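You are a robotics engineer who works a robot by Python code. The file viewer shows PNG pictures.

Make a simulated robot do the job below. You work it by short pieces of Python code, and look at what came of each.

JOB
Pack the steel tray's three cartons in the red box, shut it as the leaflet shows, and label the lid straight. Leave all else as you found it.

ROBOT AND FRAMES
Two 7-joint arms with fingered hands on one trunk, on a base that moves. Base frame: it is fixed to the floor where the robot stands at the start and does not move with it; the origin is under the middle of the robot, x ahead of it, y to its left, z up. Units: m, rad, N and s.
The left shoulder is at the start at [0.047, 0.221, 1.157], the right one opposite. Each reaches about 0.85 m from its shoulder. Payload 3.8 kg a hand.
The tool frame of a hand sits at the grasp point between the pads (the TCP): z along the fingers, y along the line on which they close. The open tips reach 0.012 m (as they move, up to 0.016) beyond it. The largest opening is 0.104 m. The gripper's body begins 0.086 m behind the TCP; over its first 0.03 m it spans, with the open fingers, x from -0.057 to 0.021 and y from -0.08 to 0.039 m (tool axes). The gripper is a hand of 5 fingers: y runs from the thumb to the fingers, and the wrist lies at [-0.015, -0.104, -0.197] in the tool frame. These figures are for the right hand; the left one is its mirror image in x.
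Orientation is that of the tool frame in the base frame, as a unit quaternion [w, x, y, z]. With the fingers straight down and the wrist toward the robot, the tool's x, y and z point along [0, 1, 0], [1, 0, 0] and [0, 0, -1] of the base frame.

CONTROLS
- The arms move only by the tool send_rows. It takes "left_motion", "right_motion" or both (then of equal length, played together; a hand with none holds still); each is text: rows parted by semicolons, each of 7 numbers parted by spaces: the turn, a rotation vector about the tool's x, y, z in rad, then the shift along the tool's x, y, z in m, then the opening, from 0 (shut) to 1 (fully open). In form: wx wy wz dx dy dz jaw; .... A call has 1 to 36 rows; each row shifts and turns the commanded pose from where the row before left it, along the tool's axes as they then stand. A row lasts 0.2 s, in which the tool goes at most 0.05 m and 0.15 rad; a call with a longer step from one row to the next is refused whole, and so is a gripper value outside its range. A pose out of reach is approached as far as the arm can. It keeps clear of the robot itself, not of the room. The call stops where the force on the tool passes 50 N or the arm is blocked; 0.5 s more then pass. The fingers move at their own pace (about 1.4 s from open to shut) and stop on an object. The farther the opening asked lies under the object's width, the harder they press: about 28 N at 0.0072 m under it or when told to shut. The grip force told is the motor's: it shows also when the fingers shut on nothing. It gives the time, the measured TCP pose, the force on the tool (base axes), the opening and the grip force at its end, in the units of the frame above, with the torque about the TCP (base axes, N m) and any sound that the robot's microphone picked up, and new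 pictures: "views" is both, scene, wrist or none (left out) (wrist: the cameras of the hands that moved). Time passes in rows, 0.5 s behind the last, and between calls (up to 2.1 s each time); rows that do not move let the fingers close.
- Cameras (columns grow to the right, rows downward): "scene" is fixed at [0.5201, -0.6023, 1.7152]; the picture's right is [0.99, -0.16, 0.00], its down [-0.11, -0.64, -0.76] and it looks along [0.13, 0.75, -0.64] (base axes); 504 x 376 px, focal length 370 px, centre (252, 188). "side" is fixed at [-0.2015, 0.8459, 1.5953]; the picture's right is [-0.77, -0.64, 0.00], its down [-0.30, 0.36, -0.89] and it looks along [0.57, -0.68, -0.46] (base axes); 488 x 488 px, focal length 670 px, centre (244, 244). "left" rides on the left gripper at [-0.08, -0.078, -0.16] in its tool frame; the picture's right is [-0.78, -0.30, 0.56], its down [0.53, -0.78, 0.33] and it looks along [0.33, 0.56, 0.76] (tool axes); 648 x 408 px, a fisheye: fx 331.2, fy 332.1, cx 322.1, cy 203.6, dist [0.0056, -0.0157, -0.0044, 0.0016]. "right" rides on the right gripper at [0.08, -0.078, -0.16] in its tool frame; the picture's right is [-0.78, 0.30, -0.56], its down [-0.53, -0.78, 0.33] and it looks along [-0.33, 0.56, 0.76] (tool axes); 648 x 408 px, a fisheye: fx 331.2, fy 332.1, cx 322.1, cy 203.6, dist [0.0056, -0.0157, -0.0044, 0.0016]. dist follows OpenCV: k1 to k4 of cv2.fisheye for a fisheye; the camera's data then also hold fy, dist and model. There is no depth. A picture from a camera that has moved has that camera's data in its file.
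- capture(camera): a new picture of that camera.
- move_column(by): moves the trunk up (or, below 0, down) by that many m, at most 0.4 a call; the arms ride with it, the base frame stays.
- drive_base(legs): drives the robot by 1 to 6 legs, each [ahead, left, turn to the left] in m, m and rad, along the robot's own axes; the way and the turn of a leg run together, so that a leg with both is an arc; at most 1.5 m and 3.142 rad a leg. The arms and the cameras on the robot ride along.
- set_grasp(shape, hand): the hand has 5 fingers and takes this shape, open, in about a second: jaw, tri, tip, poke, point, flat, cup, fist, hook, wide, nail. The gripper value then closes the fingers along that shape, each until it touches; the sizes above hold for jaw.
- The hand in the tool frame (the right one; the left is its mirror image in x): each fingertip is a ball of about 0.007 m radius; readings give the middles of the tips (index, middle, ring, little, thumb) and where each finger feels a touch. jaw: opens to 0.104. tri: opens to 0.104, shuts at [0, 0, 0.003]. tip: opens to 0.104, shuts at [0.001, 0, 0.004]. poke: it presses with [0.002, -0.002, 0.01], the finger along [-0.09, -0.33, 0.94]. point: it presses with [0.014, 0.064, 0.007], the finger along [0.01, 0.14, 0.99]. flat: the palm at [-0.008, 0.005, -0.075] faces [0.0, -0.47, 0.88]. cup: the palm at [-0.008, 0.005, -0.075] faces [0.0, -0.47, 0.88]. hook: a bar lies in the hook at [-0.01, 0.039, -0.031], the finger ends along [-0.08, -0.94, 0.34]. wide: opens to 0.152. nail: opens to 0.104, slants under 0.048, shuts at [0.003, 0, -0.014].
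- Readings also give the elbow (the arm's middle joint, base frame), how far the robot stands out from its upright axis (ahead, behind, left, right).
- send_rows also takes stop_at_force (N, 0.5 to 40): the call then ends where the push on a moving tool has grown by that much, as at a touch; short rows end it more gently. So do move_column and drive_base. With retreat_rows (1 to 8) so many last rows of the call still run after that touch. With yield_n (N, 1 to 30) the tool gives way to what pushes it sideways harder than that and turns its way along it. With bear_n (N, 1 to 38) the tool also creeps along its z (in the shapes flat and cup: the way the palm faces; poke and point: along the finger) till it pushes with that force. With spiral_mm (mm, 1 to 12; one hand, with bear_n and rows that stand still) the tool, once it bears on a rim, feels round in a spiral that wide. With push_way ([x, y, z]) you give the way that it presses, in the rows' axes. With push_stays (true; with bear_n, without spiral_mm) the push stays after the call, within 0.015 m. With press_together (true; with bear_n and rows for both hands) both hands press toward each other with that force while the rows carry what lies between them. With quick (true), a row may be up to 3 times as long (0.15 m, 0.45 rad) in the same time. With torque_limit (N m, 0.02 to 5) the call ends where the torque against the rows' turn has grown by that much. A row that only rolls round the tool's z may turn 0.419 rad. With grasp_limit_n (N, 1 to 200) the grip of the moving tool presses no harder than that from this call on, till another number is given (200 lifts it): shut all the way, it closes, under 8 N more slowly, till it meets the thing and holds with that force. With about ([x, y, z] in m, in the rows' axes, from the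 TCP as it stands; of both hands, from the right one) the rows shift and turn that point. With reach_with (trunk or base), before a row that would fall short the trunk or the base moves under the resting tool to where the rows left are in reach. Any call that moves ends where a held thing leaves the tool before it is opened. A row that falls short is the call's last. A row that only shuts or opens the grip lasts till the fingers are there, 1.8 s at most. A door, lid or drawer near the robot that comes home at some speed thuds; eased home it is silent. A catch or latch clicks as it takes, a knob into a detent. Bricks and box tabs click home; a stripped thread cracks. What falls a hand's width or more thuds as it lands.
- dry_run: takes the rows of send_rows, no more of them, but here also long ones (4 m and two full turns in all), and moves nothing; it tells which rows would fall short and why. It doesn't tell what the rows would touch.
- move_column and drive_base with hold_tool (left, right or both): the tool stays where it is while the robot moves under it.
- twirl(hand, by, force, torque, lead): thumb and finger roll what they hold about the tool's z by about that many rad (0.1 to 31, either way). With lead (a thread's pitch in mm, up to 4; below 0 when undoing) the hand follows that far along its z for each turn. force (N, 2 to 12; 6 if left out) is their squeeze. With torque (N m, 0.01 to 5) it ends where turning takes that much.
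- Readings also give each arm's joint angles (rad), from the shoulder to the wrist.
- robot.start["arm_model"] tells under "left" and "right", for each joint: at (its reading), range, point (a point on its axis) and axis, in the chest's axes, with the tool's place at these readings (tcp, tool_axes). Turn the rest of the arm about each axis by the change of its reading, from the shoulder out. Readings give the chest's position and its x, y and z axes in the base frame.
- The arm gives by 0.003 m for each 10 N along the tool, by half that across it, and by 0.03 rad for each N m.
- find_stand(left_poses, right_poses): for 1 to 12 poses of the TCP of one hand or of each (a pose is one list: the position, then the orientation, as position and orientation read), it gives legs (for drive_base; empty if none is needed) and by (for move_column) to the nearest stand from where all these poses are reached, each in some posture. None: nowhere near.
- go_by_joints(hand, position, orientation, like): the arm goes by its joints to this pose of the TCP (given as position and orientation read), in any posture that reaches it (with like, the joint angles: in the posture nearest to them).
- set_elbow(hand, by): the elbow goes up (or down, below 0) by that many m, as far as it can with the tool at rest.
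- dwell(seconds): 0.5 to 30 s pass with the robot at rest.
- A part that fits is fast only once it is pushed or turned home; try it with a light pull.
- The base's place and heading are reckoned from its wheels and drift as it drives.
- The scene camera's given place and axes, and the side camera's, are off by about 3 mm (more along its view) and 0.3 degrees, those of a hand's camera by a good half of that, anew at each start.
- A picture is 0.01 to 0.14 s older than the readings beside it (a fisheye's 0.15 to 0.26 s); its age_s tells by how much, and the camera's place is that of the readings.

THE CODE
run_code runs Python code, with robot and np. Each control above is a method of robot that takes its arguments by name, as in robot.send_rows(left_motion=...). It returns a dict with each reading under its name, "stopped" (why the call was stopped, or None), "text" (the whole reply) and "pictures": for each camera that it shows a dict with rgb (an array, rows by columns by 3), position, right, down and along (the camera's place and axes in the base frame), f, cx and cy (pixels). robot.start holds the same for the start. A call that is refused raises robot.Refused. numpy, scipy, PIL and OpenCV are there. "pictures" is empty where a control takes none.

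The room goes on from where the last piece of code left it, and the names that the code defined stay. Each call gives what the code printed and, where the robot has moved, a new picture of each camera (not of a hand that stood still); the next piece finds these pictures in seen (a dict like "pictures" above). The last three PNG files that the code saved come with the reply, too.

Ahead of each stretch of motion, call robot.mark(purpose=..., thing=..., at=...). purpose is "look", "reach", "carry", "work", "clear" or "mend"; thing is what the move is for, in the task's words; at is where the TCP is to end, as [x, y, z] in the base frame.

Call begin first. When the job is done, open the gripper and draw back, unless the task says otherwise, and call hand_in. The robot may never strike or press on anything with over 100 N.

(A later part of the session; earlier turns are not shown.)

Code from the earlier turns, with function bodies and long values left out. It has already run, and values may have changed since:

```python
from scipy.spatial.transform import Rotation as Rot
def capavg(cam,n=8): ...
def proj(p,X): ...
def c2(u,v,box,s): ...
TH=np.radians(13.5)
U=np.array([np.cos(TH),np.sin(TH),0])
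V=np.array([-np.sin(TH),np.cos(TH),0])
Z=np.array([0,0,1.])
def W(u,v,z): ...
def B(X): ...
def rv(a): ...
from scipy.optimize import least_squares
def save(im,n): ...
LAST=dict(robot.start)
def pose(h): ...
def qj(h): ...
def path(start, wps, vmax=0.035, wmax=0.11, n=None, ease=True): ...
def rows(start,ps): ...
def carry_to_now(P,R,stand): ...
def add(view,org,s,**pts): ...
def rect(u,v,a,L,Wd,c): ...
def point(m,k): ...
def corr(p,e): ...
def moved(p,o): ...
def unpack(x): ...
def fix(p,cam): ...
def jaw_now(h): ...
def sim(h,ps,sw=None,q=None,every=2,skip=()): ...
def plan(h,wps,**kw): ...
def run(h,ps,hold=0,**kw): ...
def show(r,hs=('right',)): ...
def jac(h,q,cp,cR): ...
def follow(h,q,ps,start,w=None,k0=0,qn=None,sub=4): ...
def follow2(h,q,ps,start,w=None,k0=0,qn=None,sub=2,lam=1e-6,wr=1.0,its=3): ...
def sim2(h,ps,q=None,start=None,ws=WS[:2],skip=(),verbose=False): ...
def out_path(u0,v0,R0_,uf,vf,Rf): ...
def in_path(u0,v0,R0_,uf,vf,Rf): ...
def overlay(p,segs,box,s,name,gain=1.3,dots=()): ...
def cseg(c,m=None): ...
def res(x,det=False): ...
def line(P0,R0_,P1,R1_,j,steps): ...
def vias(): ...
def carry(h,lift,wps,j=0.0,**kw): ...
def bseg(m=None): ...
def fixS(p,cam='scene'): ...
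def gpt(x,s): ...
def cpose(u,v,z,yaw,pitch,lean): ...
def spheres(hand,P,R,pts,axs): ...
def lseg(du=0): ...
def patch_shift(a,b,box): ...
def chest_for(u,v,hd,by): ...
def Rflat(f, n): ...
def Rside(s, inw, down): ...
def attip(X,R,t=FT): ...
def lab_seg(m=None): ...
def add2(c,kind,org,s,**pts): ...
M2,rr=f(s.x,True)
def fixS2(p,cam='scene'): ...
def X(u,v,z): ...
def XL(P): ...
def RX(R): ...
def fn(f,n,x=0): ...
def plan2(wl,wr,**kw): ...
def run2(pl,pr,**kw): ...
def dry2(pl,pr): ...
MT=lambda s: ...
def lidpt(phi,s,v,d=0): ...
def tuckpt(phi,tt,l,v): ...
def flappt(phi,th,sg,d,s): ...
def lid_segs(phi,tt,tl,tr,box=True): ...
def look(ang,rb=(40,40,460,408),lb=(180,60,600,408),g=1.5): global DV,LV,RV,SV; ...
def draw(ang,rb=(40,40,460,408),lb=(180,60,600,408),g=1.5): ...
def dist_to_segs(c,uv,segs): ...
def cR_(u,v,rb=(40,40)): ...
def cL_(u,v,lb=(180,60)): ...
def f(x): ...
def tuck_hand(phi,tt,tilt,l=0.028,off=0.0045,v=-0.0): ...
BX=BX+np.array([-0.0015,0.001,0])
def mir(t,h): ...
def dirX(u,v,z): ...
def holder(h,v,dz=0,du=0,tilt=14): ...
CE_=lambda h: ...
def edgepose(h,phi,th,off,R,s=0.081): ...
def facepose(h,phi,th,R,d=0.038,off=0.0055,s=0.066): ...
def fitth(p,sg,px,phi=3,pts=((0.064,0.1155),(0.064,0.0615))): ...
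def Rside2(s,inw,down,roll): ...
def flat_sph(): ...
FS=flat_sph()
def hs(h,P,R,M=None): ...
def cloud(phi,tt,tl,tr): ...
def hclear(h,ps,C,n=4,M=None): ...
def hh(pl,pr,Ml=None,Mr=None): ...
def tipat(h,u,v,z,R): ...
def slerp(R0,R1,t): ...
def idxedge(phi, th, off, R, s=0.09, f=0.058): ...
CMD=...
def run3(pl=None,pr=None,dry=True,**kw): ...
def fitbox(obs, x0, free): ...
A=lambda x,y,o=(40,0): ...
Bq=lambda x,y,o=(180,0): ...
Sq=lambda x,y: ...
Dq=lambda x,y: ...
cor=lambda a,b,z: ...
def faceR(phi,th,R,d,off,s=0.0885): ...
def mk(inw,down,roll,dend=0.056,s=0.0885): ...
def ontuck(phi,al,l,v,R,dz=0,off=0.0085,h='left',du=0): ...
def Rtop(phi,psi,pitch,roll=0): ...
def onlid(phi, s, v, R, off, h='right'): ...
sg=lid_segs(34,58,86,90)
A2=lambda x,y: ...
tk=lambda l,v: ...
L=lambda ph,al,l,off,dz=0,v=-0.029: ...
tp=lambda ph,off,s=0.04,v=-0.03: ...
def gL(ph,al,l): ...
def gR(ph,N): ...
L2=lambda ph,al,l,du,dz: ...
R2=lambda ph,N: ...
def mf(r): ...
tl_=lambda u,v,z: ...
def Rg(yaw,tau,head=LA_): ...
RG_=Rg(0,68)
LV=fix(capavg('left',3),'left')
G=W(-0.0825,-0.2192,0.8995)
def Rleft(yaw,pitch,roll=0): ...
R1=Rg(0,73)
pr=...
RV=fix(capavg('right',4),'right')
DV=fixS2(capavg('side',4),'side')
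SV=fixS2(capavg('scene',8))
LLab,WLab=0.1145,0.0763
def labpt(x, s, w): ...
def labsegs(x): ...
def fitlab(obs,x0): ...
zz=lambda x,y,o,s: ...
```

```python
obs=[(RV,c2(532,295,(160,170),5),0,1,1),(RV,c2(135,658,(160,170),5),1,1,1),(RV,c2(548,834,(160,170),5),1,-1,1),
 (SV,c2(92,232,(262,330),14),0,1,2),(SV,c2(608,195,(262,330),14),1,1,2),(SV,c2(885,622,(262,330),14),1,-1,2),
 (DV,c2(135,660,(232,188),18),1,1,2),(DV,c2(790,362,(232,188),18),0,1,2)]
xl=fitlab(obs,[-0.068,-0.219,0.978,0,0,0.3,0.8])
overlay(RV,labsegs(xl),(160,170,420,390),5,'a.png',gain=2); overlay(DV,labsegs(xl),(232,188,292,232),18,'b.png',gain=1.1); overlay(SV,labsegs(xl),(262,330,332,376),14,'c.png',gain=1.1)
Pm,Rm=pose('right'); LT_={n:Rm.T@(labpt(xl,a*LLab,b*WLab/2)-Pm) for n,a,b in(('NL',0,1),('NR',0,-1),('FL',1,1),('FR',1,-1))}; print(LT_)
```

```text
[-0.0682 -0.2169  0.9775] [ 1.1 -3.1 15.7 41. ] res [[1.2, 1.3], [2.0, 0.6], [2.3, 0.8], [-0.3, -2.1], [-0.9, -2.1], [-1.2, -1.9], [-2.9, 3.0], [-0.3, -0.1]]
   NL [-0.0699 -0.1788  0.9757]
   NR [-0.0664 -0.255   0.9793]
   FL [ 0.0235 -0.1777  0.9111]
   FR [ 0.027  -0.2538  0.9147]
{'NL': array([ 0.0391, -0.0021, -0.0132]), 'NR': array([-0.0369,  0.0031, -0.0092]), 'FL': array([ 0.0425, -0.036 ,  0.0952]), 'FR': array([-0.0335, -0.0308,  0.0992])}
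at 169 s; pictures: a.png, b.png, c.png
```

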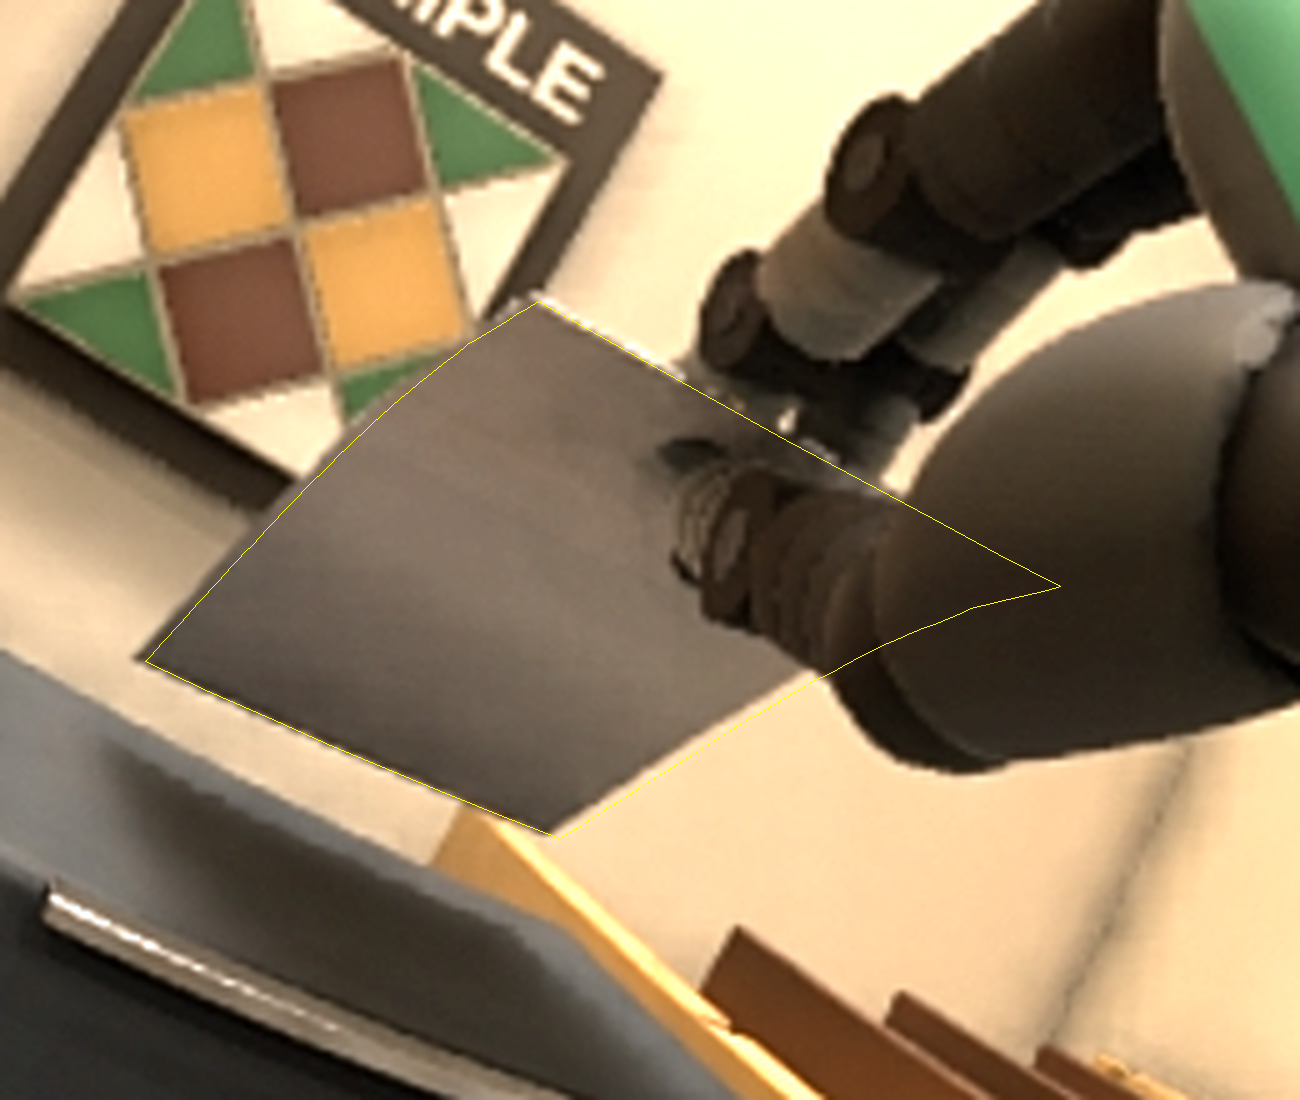

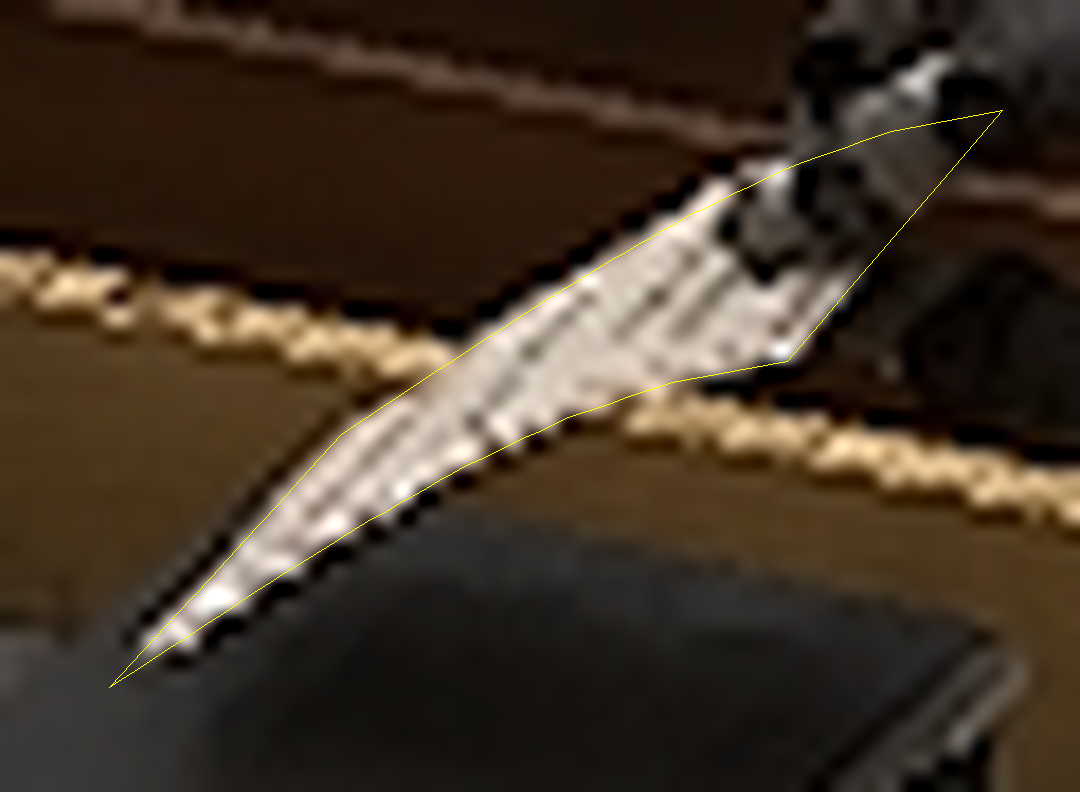

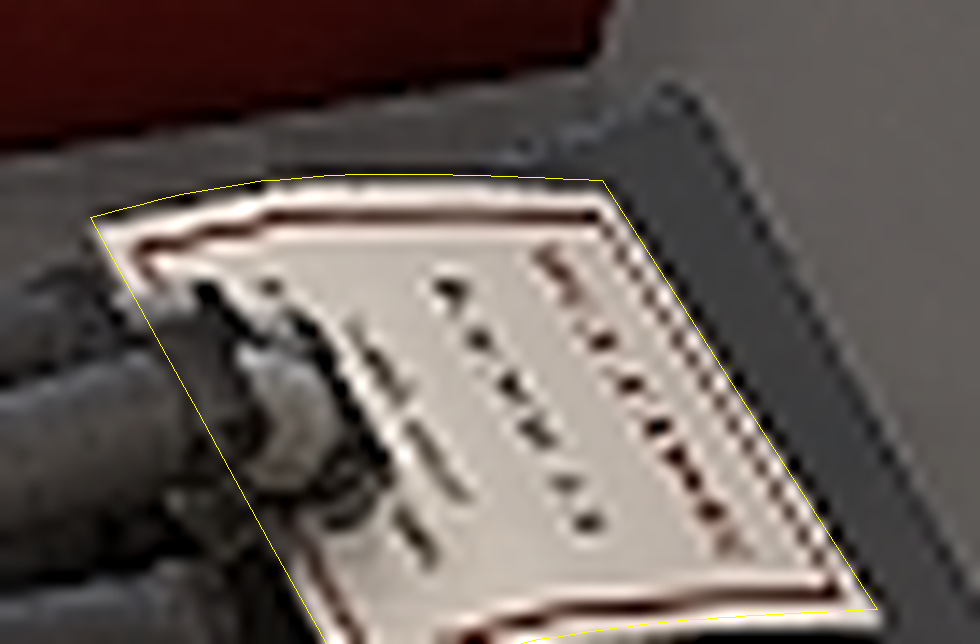

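```python
def tri_sph():
    S=[];N=[]
    def add(n,a,b,r0,r1,k):
        for t in np.linspace(0,1,k): S.append(np.r_[np.array(a)+(np.array(b)-np.array(a))*t,r0+(r1-r0)*t]); N.append(n)
    for x in(0.009,-0.009): add('fing',[x,0.005,0.004],[x,0.042,-0.028],0.0075,0.0095,6); add('fing',[x,0.042,-0.028],[x,0.032,-0.075],0.0095,0.011,6)
    add('thumb',[0,-0.007,0.002],[0,-0.026,-0.045],0.008,0.014,6); add('thumb',[0,-0.026,-0.045],[0,-0.026,-0.085],0.016,0.02,4)
    keep=[i for i,n in enumerate(FS[1]) if n in('palm','flange','cam','wrist')]
    return np.vstack([S,FS[0][keep]]),N+[FS[1][i] for i in keep]
TS=tri_sph()
latT=(LT_['FL']-LT_['FR']); latT/=np.linalg.norm(latT); farT=(LT_['FL']+LT_['FR'])/2
def Rplace(tau,dyaw=0,droll=0):
    R=Rg(0,tau,BX[2]); a=R@latT; b=rv([0,0,np.radians(dyaw)])@dirX(0,1,0); b=b+Z*np.radians(droll); b/=np.linalg.norm(b); return rv(np.cross(a,b))@R
RP=Rplace(74); ZL=0.8935
hov=(X(0.054,-0.0195,ZL+0.017)-RP@farT,RP,0.0); print(XL(hov[0]))
RLw=Rleft(-52,28,12); R0=CMD['left'][1]
wl=[tipat('left',-0.054,0.010,0.912,R0),tipat('left',-0.035,0.06,0.94,slerp(R0,RLw,0.35)),tipat('left',0.035,0.075,0.94,RLw)]
c=CMD['right']; wr=[(c[0]+Z*0.010+V*0.035,slerp(c[1],RP,0.15),0.0),((c[0]+hov[0])/2+Z*0.02+V*0.02,slerp(c[1],RP,0.65),0.0),hov]
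pl=path(CMD['left'],wl,n=9); pl+=[pl[-1]]*3; pr=[c]*2+path(c,wr,n=10)
print(hh(pl,pr,None,TS),[XL(p[0]+p[1]@farT).round(3) for p in pr[2:]]); sim2('left',pl,skip=('box',)); sim2('right',pr,skip=('box',))
print(hh([tipat('left',0.042,-0.005,0.9,RLw)],[(X(-0.046,-0.022,0.921),RP,0)],None,TS))
print(robot.dry_run(left_motion=rows(CMD['left'],pl),right_motion=rows(CMD['right'],pr))['text'][:200])
```

```text
[-0.0304 -0.0212  0.9692]
(0.076, 'thumb', 'fing', 11) [array([ 0.055, -0.204,  0.919]), array([ 0.052, -0.182,  0.925]), array([ 0.052, -0.16 ,  0.928]), array([ 0.053, -0.137,  0.931]), array([ 0.053, -0.115,  0.932]), array([ 0.053, -0.092,  0.932]), array([ 0.053, -0.069,  0.929]), array([ 0.054, -0.047,  0.922]), array([ 0.054, -0.029,  0.914]), array([ 0.054, -0.02 ,  0.91 ])]
  sim left sw 48 48 61 48 q2max 0.86 q4 0.98 2.09 q6 -1.36 miss 0.0 [(0.044, 'wallL', 'fore', 6), (0.067, 'cloth', 'thumb', 4), (0.067, 'table', 'thumb', 0)]
  sim left sw 48 48 62 48 q2max 0.88 q4 0.98 2.09 q6 -1.36 miss 0.0 [(0.044, 'wallL', 'fore', 6), (0.067, 'cloth', 'thumb', 4), (0.067, 'table', 'thumb', 0)]
  sim right sw 58 25 58 25 q2max 0.8 q4 1.2 1.89 q6 -1.35 miss 0.0 [(0.059, 'disp', 'thumb', 0), (0.079, 'table', 'wrist', 11), (0.083, 'cloth', 'cam', 11)]
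  sim right sw 58 22 58 22 q2max 0.8 q4 1.2 1.89 q6 -1.33 miss 0.0 [(0.059, 'disp', 'thumb', 0), (0.079, 'table', 'wrist', 11), (0.083, 'cloth', 'cam', 11)]
(0.008, 'thumb', 'fing', 0)
every row is in reach
left fingertips at the last pose, as now bent (base frame): [[0.668, 0.027, 0.951], [0.689, 0.035, 0.941], [0.701, 0.057, 0.942], [0.704, 0.089, 0.95], [0.623, 0.04, 0.978]]
righ
at 169 s; pictures: scene, side
```

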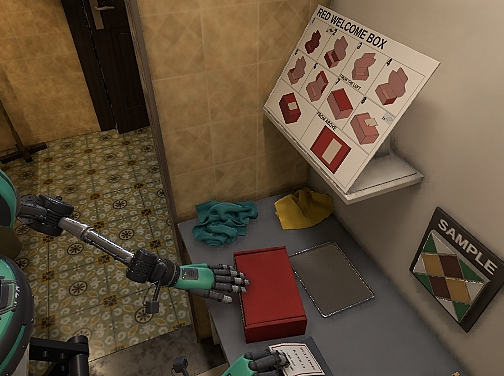

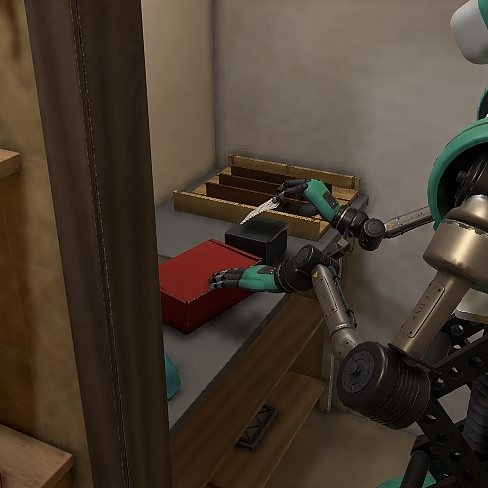

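```python
wl=[tipat('left',-0.053,0.010,0.912,R0),tipat('left',-0.02,0.04,0.94,slerp(R0,RLw,0.3)),tipat('left',0.04,0.058,0.937,RLw)]
pl=path(CMD['left'],wl,n=9); pl+=[pl[-1]]*3
print(hh(pl,pr,None,TS)); sim2('left',pl,skip=('box',))
robot.mark(purpose='carry',thing='label',at=[float(x) for x in hov[0]])
r=run3(pl,pr)
def shots(n=4):
    global RV,LV,SV,DV
    RV=fix(capavg('right',n),'right'); LV=fix(capavg('left',n),'left'); SV=fixS2(capavg('scene',2*n)); DV=fixS2(capavg('side',2*n),'side')
def boxsegs(z=0.8962):
    c=[(-0.074,0.116),(0.074,0.116),(0.074,-0.116),(-0.074,-0.116),(-0.074,0.116)]; return [(X(*c[i],z),X(*c[i+1],z)) for i in range(4)]
def target(z=None):
    z=z or ZL; c=[(-0.0585,0.0187),(0.056,0.0187),(0.056,-0.0577),(-0.0585,-0.0577),(-0.0585,0.0187)]; return [(X(*c[i],z),X(*c[i+1],z)) for i in range(4)]
shots(); sg=boxsegs()+target()
overlay(LV,sg,(250,60,570,380),4,'a.png',gain=1.3); overlay(RV,sg,(60,150,420,408),3.5,'b.png',gain=1.6)
save(np.hstack([overlay(SV,sg,(225,235,320,350),8,None,gain=1.3),overlay(DV,sg,(150,205,275,340),920/135,None,gain=1.3)[:920]]),'c.png')
```

```text
(0.059, 'thumb', 'fing', 11)
  sim left sw 48 47 57 47 q2max 0.77 q4 0.98 2.07 q6 -1.34 miss 0.0 [(0.06, 'wallL', 'fore', 6), (0.067, 'table', 'thumb', 0), (0.072, 'cloth', 'thumb', 7)]
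  sim left sw 48 47 57 47 q2max 0.78 q4 0.98 2.07 q6 -1.34 miss 0.0 [(0.06, 'wallL', 'fore', 6), (0.067, 'table', 'thumb', 0), (0.072, 'cloth', 'thumb', 7)]
Traceback (most recent call last):
  File "code118", line 6, in <module>
    r=run3(pl,pr)
  File "code83", line 7, in run3
    r=robot.send_rows(**a,**kw); show(r,('left','right'))
Refused: row 3 steps farther than a row can; nothing moved
at 169 s; pictures: scene, side
```

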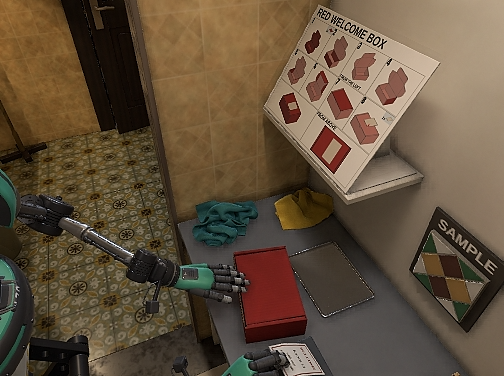

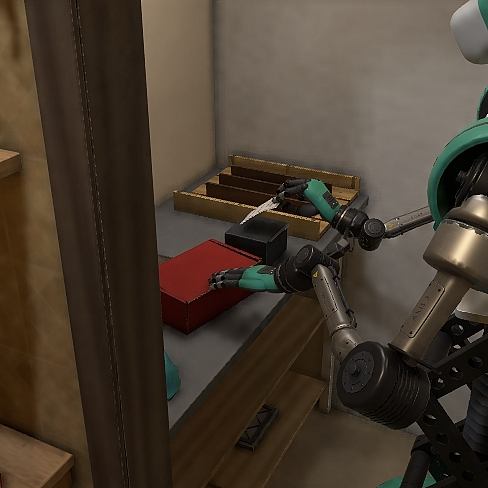

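```python
def maxstep(s,ps):
    pp=[s]+list(ps); return max(np.linalg.norm(b[0]-a[0]) for a,b in zip(pp,pp[1:])).round(3),round(max(Rot.from_matrix(b[1]@a[1].T).magnitude() for a,b in zip(pp,pp[1:])),3)
pl=path(CMD['left'],wl); n=max(len(pl)+1,13); pr=[c]*2+path(c,wr,n=n-2); pl+=[pl[-1]]*(n-len(pl))
print(len(pl),maxstep(CMD['left'],pl),maxstep(CMD['right'],pr),hh(pl,pr,None,TS))
robot.mark(purpose='carry',thing='label',at=[float(x) for x in hov[0]])
r=run3(pl,pr)
def shots(n=4):
    global RV,LV,SV,DV
    RV=fix(capavg('right',n),'right'); LV=fix(capavg('left',n),'left'); SV=fixS2(capavg('scene',2*n)); DV=fixS2(capavg('side',2*n),'side')
def boxsegs(z=0.8962):
    c=[(-0.074,0.116),(0.074,0.116),(0.074,-0.116),(-0.074,-0.116),(-0.074,0.116)]; return [(X(*c[i],z),X(*c[i+1],z)) for i in range(4)]
def target(z=None):
    z=z or ZL; c=[(-0.0585,0.0187),(0.056,0.0187),(0.056,-0.0577),(-0.0585,-0.0577),(-0.0585,0.0187)]; return [(X(*c[i],z),X(*c[i+1],z)) for i in range(4)]
shots(); sg=boxsegs()+target()
overlay(LV,sg,(250,60,570,380),4,'a.png',gain=1.3); overlay(RV,sg,(60,150,420,408),3.5,'b.png',gain=1.6)
save(np.hstack([overlay(SV,sg,(225,235,320,350),8,None,gain=1.3),overlay(DV,sg,(150,215,275,330),8,None,gain=1.3)]),'c.png')
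```

```text
13 (np.float64(0.035), 0.139) (np.float64(0.023), 0.038) (0.059, 'thumb', 'fing', 12)
t 172.5 stopped None
  | left joints allow a turn about the tool's z of: [0.349, -2.618]
  | right joints allow a turn about the tool's z of: [0.349, -5.061]
left B [0.0059 0.1393 0.9224] F [-0.   0.7 -0.4] gap 0.0 grip 0.0 sw 58 elbow [-0.322  0.326  1.124] q [ 1.07  0.52 -0.89  0.99  1.55 -1.26 -0.79]
   clear [(0.039, 'box', 'fing'), (0.057, 'wallL', 'fore'), (0.073, 'cloth', 'thumb')]
right B [-0.016  -0.004   0.9693] F [ 0.6 -0.6  0.2] gap 0.0 grip 9.1 sw 20 elbow [-0.43  -0.204  0.981] q [ 0.44 -0.06 -0.97  1.19 -1.7  -1.31  1.83]
   clear [(0.04, 'box', 'thumb'), (0.079, 'table', 'wrist'), (0.081, 'cloth', 'cam')]
    {'right_touch': [[0.008, -0.0014, 0.0031], [-0.009, 0.0006, 0.0028], None, None, [0.0016, -0.0011, 0.0028]]}
   err [array([-0.0004, -0.0001,  0.0019]), array([0.0007, 0.0011, 0.0001])]
at 172 s; pictures: scene, right, left, side, a.png, b.png, c.png
```

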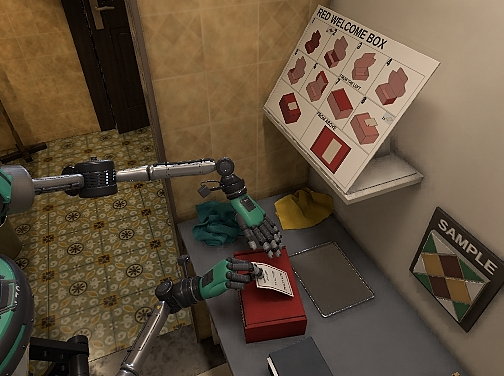

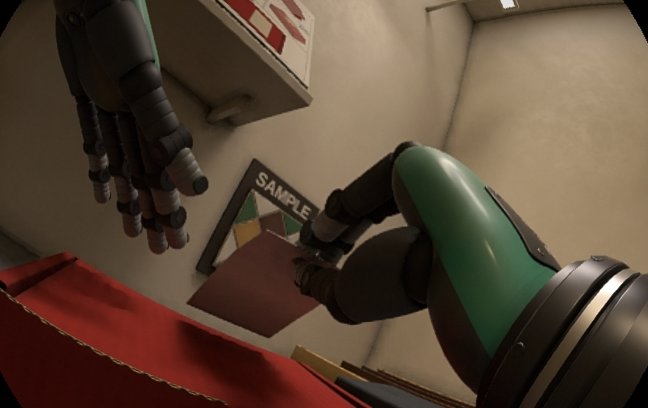

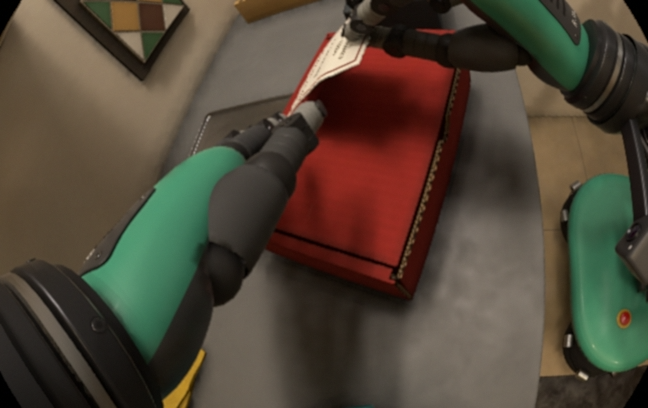

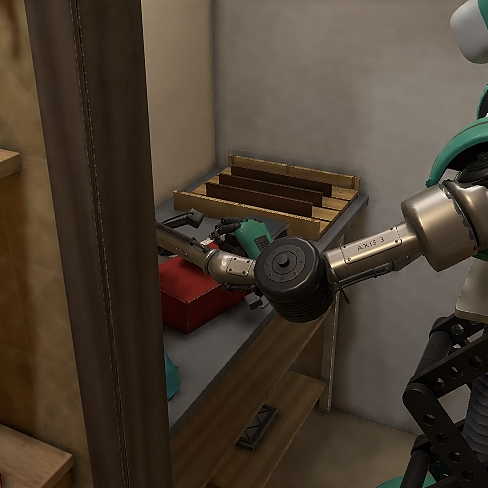

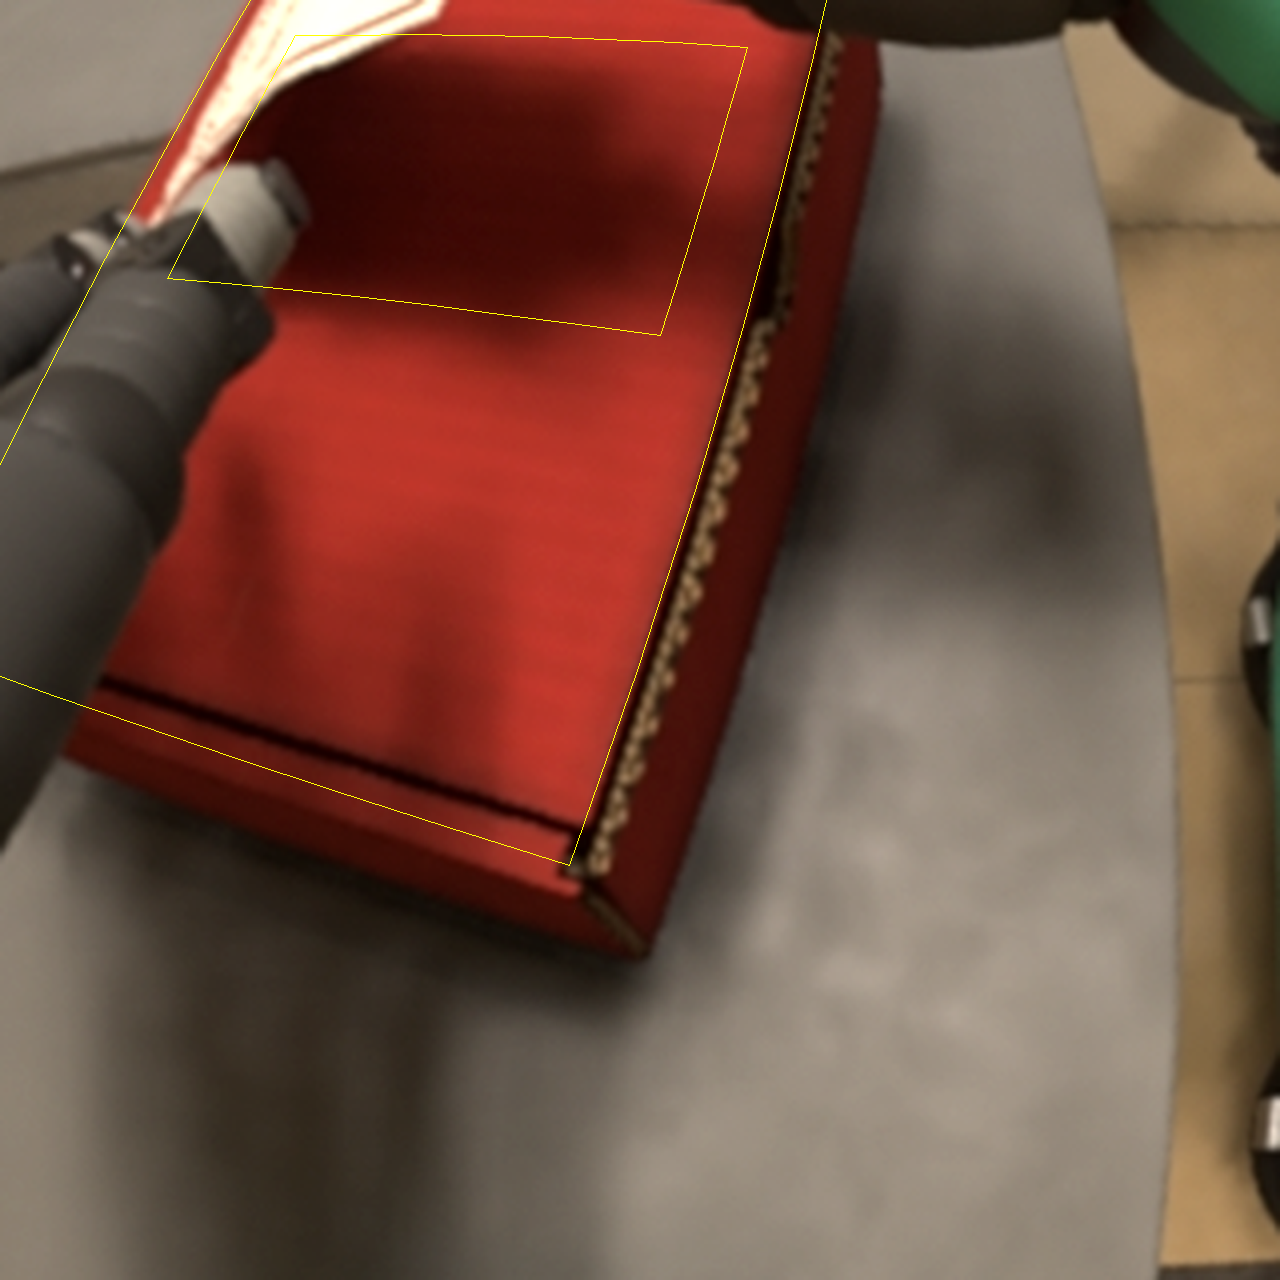

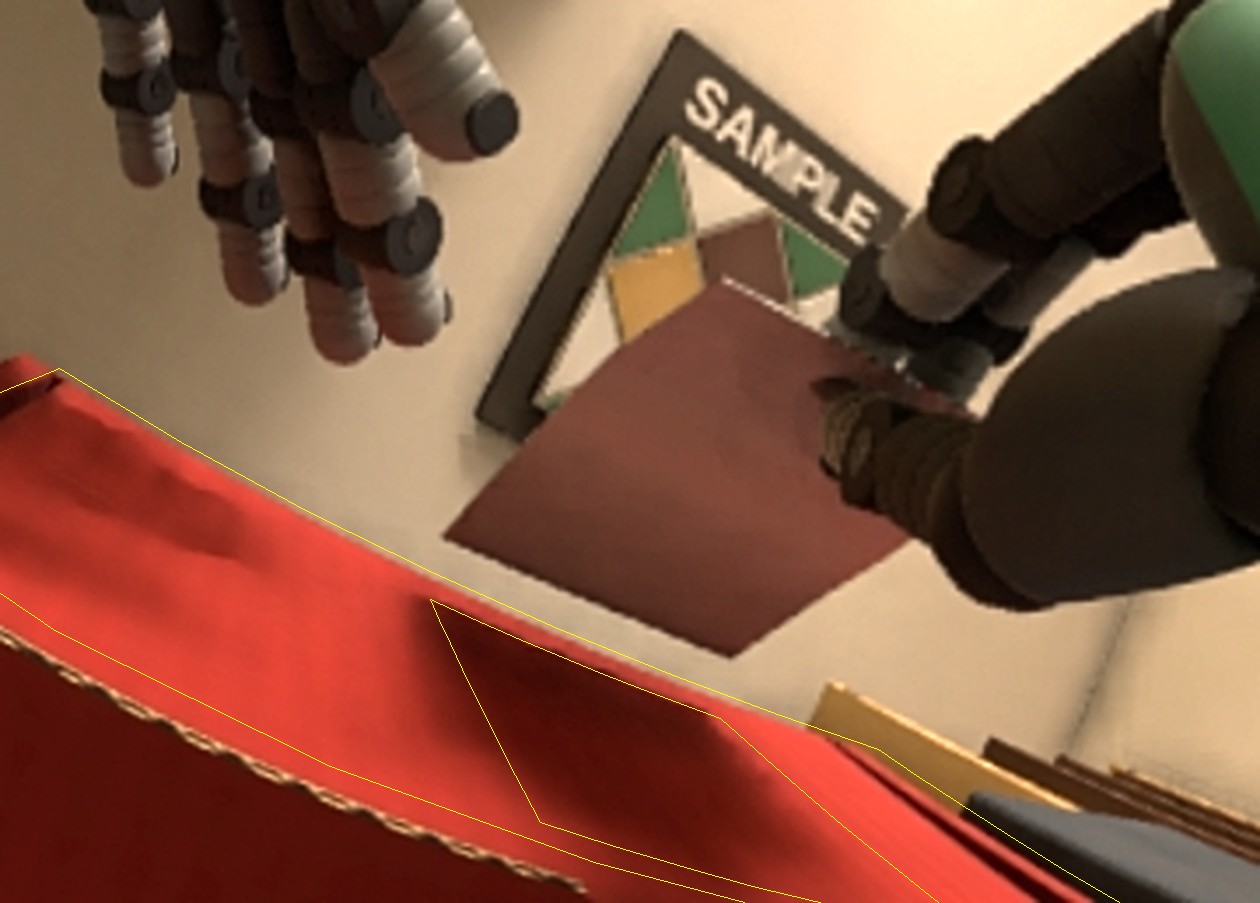

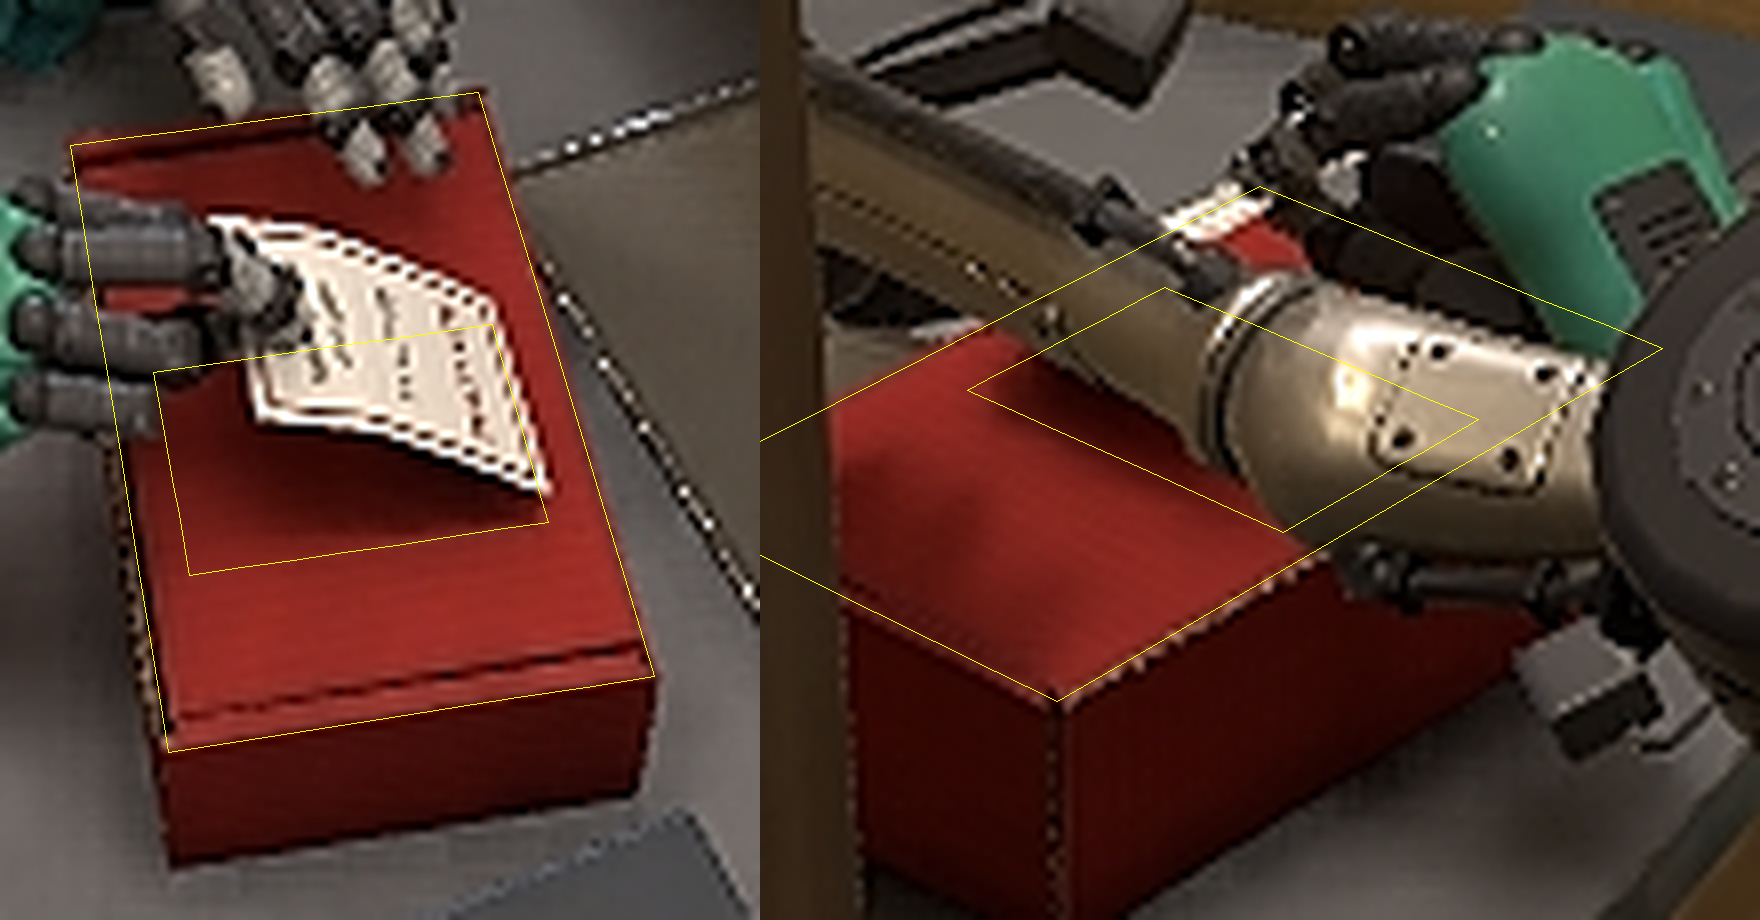

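```python
shots(6)
overlay(SV,[],(228,242,314,348),12,'a.png',gain=1.3); overlay(LV,[],(260,0,480,310),4.4,'b.png',gain=1.4); overlay(RV,[],(0,220,400,408),3.6,'c.png',gain=1.8)
```

```text
at 172 s; pictures: a.png, b.png, c.png
```

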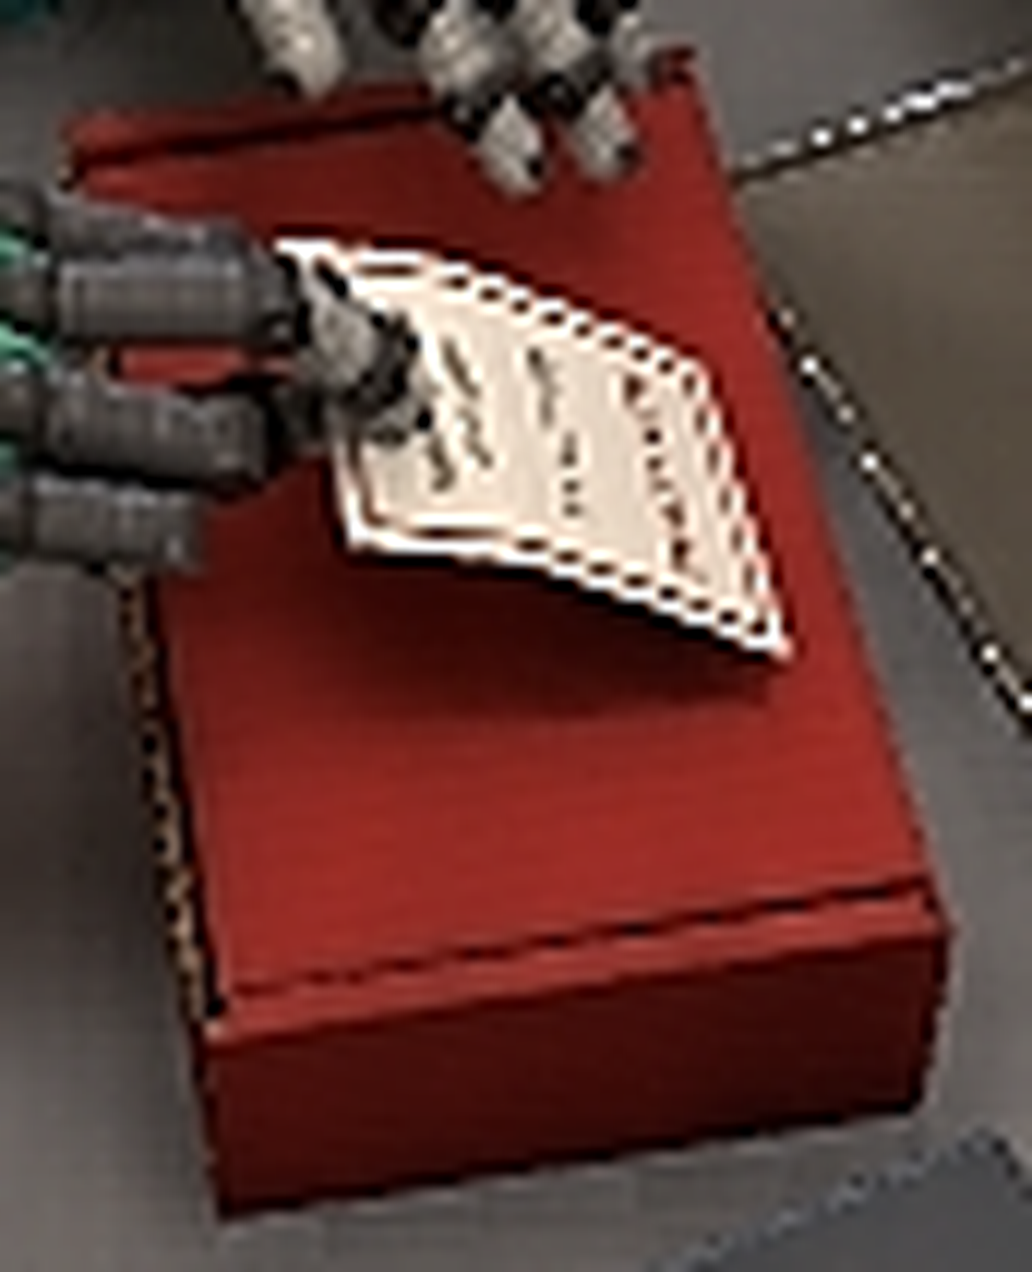

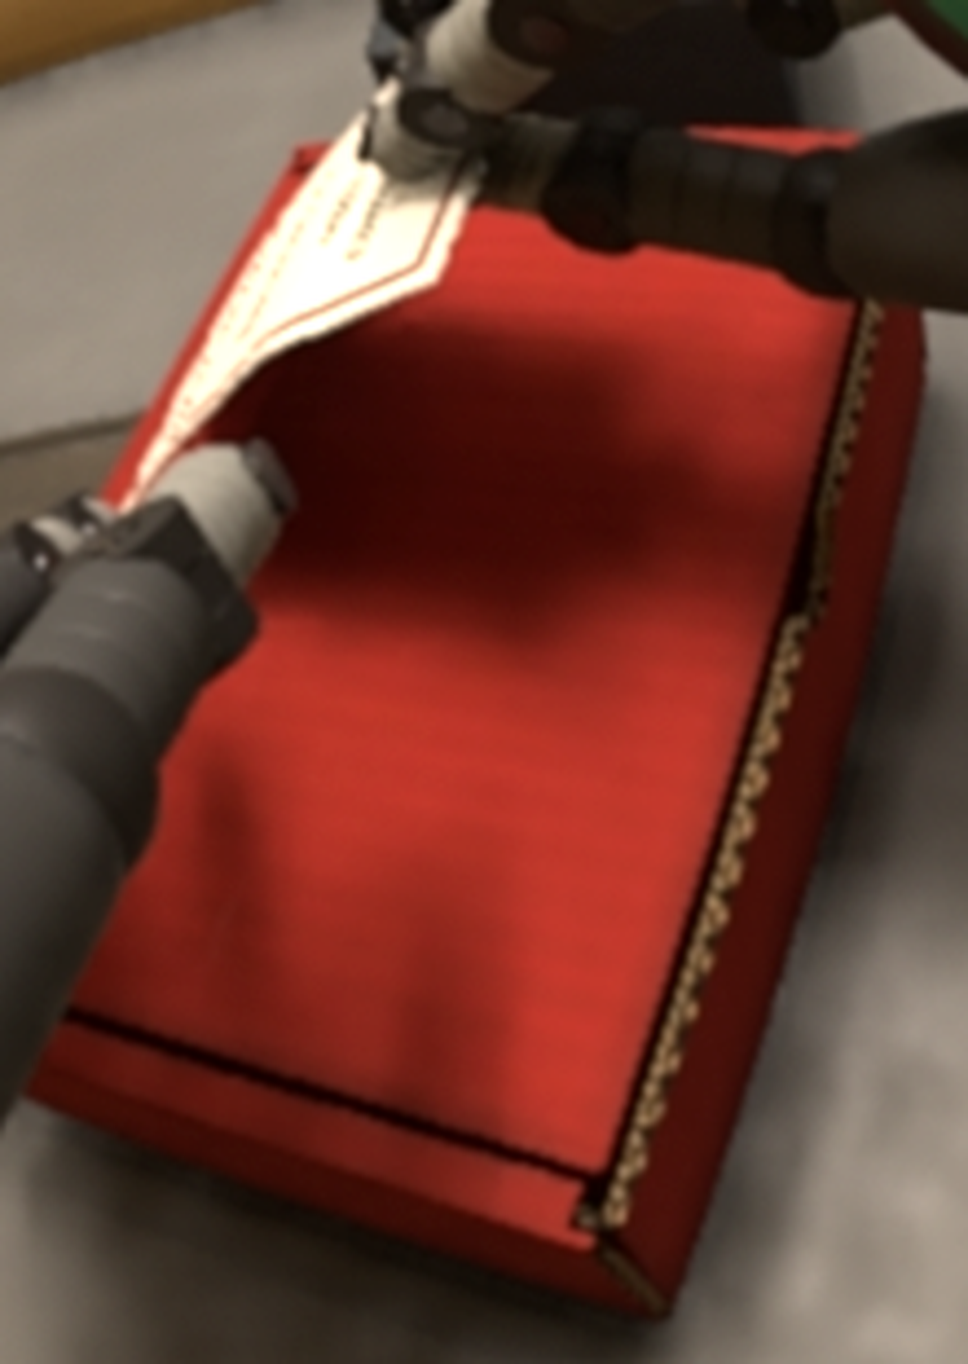

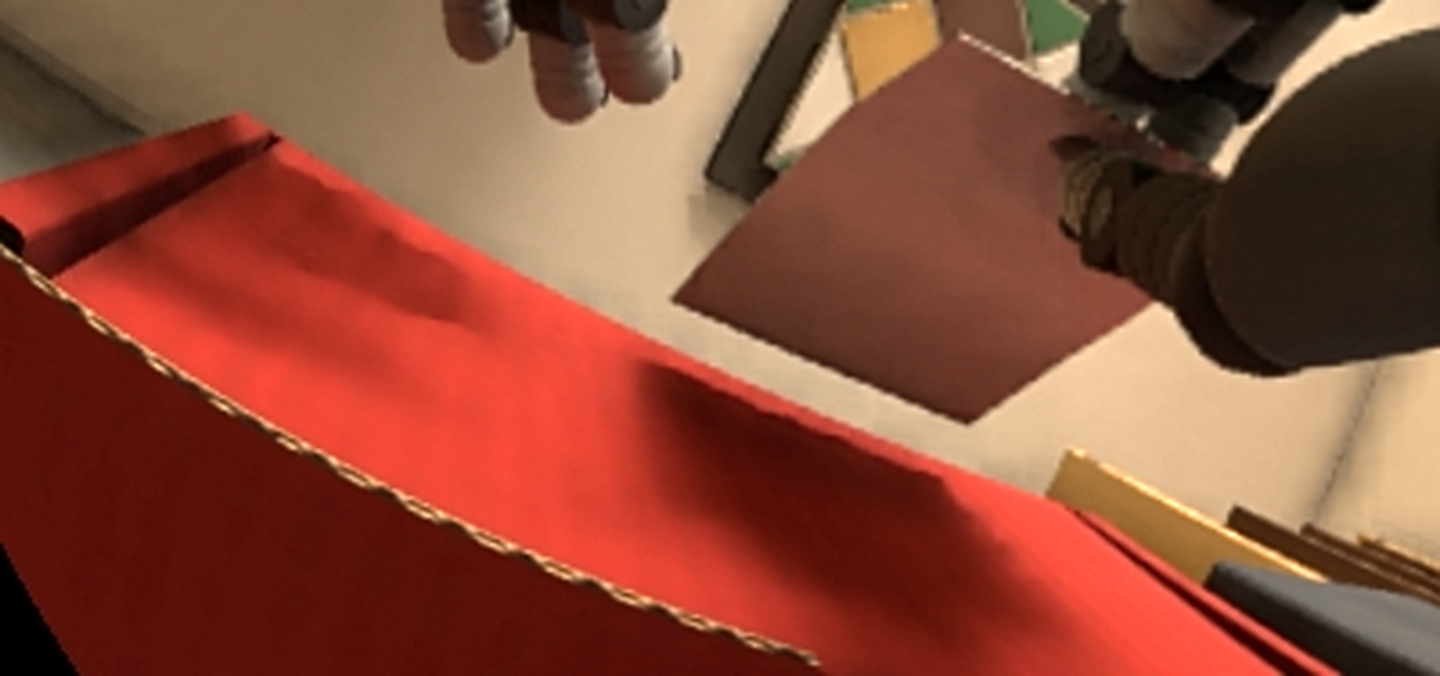

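```python
o=(228,242);s=12
obs=[(SV,c2(62,122,o,s),cor(-1,1,1)),(SV,c2(692,48,o,s),cor(1,1,1)),(SV,c2(953,930,o,s),cor(1,-1,1)),(SV,c2(198,1045,o,s),cor(-1,-1,1)),(SV,c2(220,1220,o,s),cor(-1,-1,0)),(SV,c2(920,1107,o,s),cor(1,-1,0))]
p=fitbox(obs,dict(u=BX[0],v=BX[1],yaw=BX[2]),['u','v','yaw'])
o2=(260,0);s2=4.4
obs2=[(LV,c2(610,1245,o2,s2),cor(-1,1,1)),(LV,c2(668,1318,o2,s2),cor(-1,1,0)),(LV,c2(295,148,o2,s2),cor(1,-1,1)),(RV,c2(243,112,(0,220),3.6),cor(1,1,1))]
p2=fitbox(obs2,dict(u=BX[0],v=BX[1],yaw=BX[2]),['u','v','yaw'])
p3=fitbox(obs+obs2,dict(u=BX[0],v=BX[1],yaw=BX[2]),['u','v','yaw'])
keep=BX.copy(); BX[:]=[p3['u'],p3['v'],p3['yaw']]
overlay(SV,boxsegs()+target(),(228,242,320,350),11,'a.png')
overlay(LV,boxsegs()+target(),(200,0,560,330),3.6,'b.png')
overlay(RV,boxsegs()+target(),(0,130,420,408),3.2,'c.png')
```

```text
{'u': 0.0185, 'v': 0.0087, 'yaw': -0.2514} res [[0.8, 0.6], [-0.6, 0.4], [-0.8, -0.1], [1.4, -0.5], [-0.1, -0.1], [-0.7, 0.3]]
{'u': 0.0173, 'v': 0.013, 'yaw': -0.2251} res [[-1.6, -0.1], [2.8, 1.1], [-0.6, 1.8], [1.9, 0.3]]
{'u': 0.0172, 'v': 0.0125, 'yaw': -0.2282} res [[-1.0, 0.4], [-2.7, -0.8], [-1.2, -2.1], [1.5, -1.2], [0.0, -0.7], [-1.0, -1.6], [-2.0, -0.6], [2.5, 0.7], [-0.1, 1.3], [2.7, 0.8]]
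at 172 s; pictures: a.png, b.png, c.png
```

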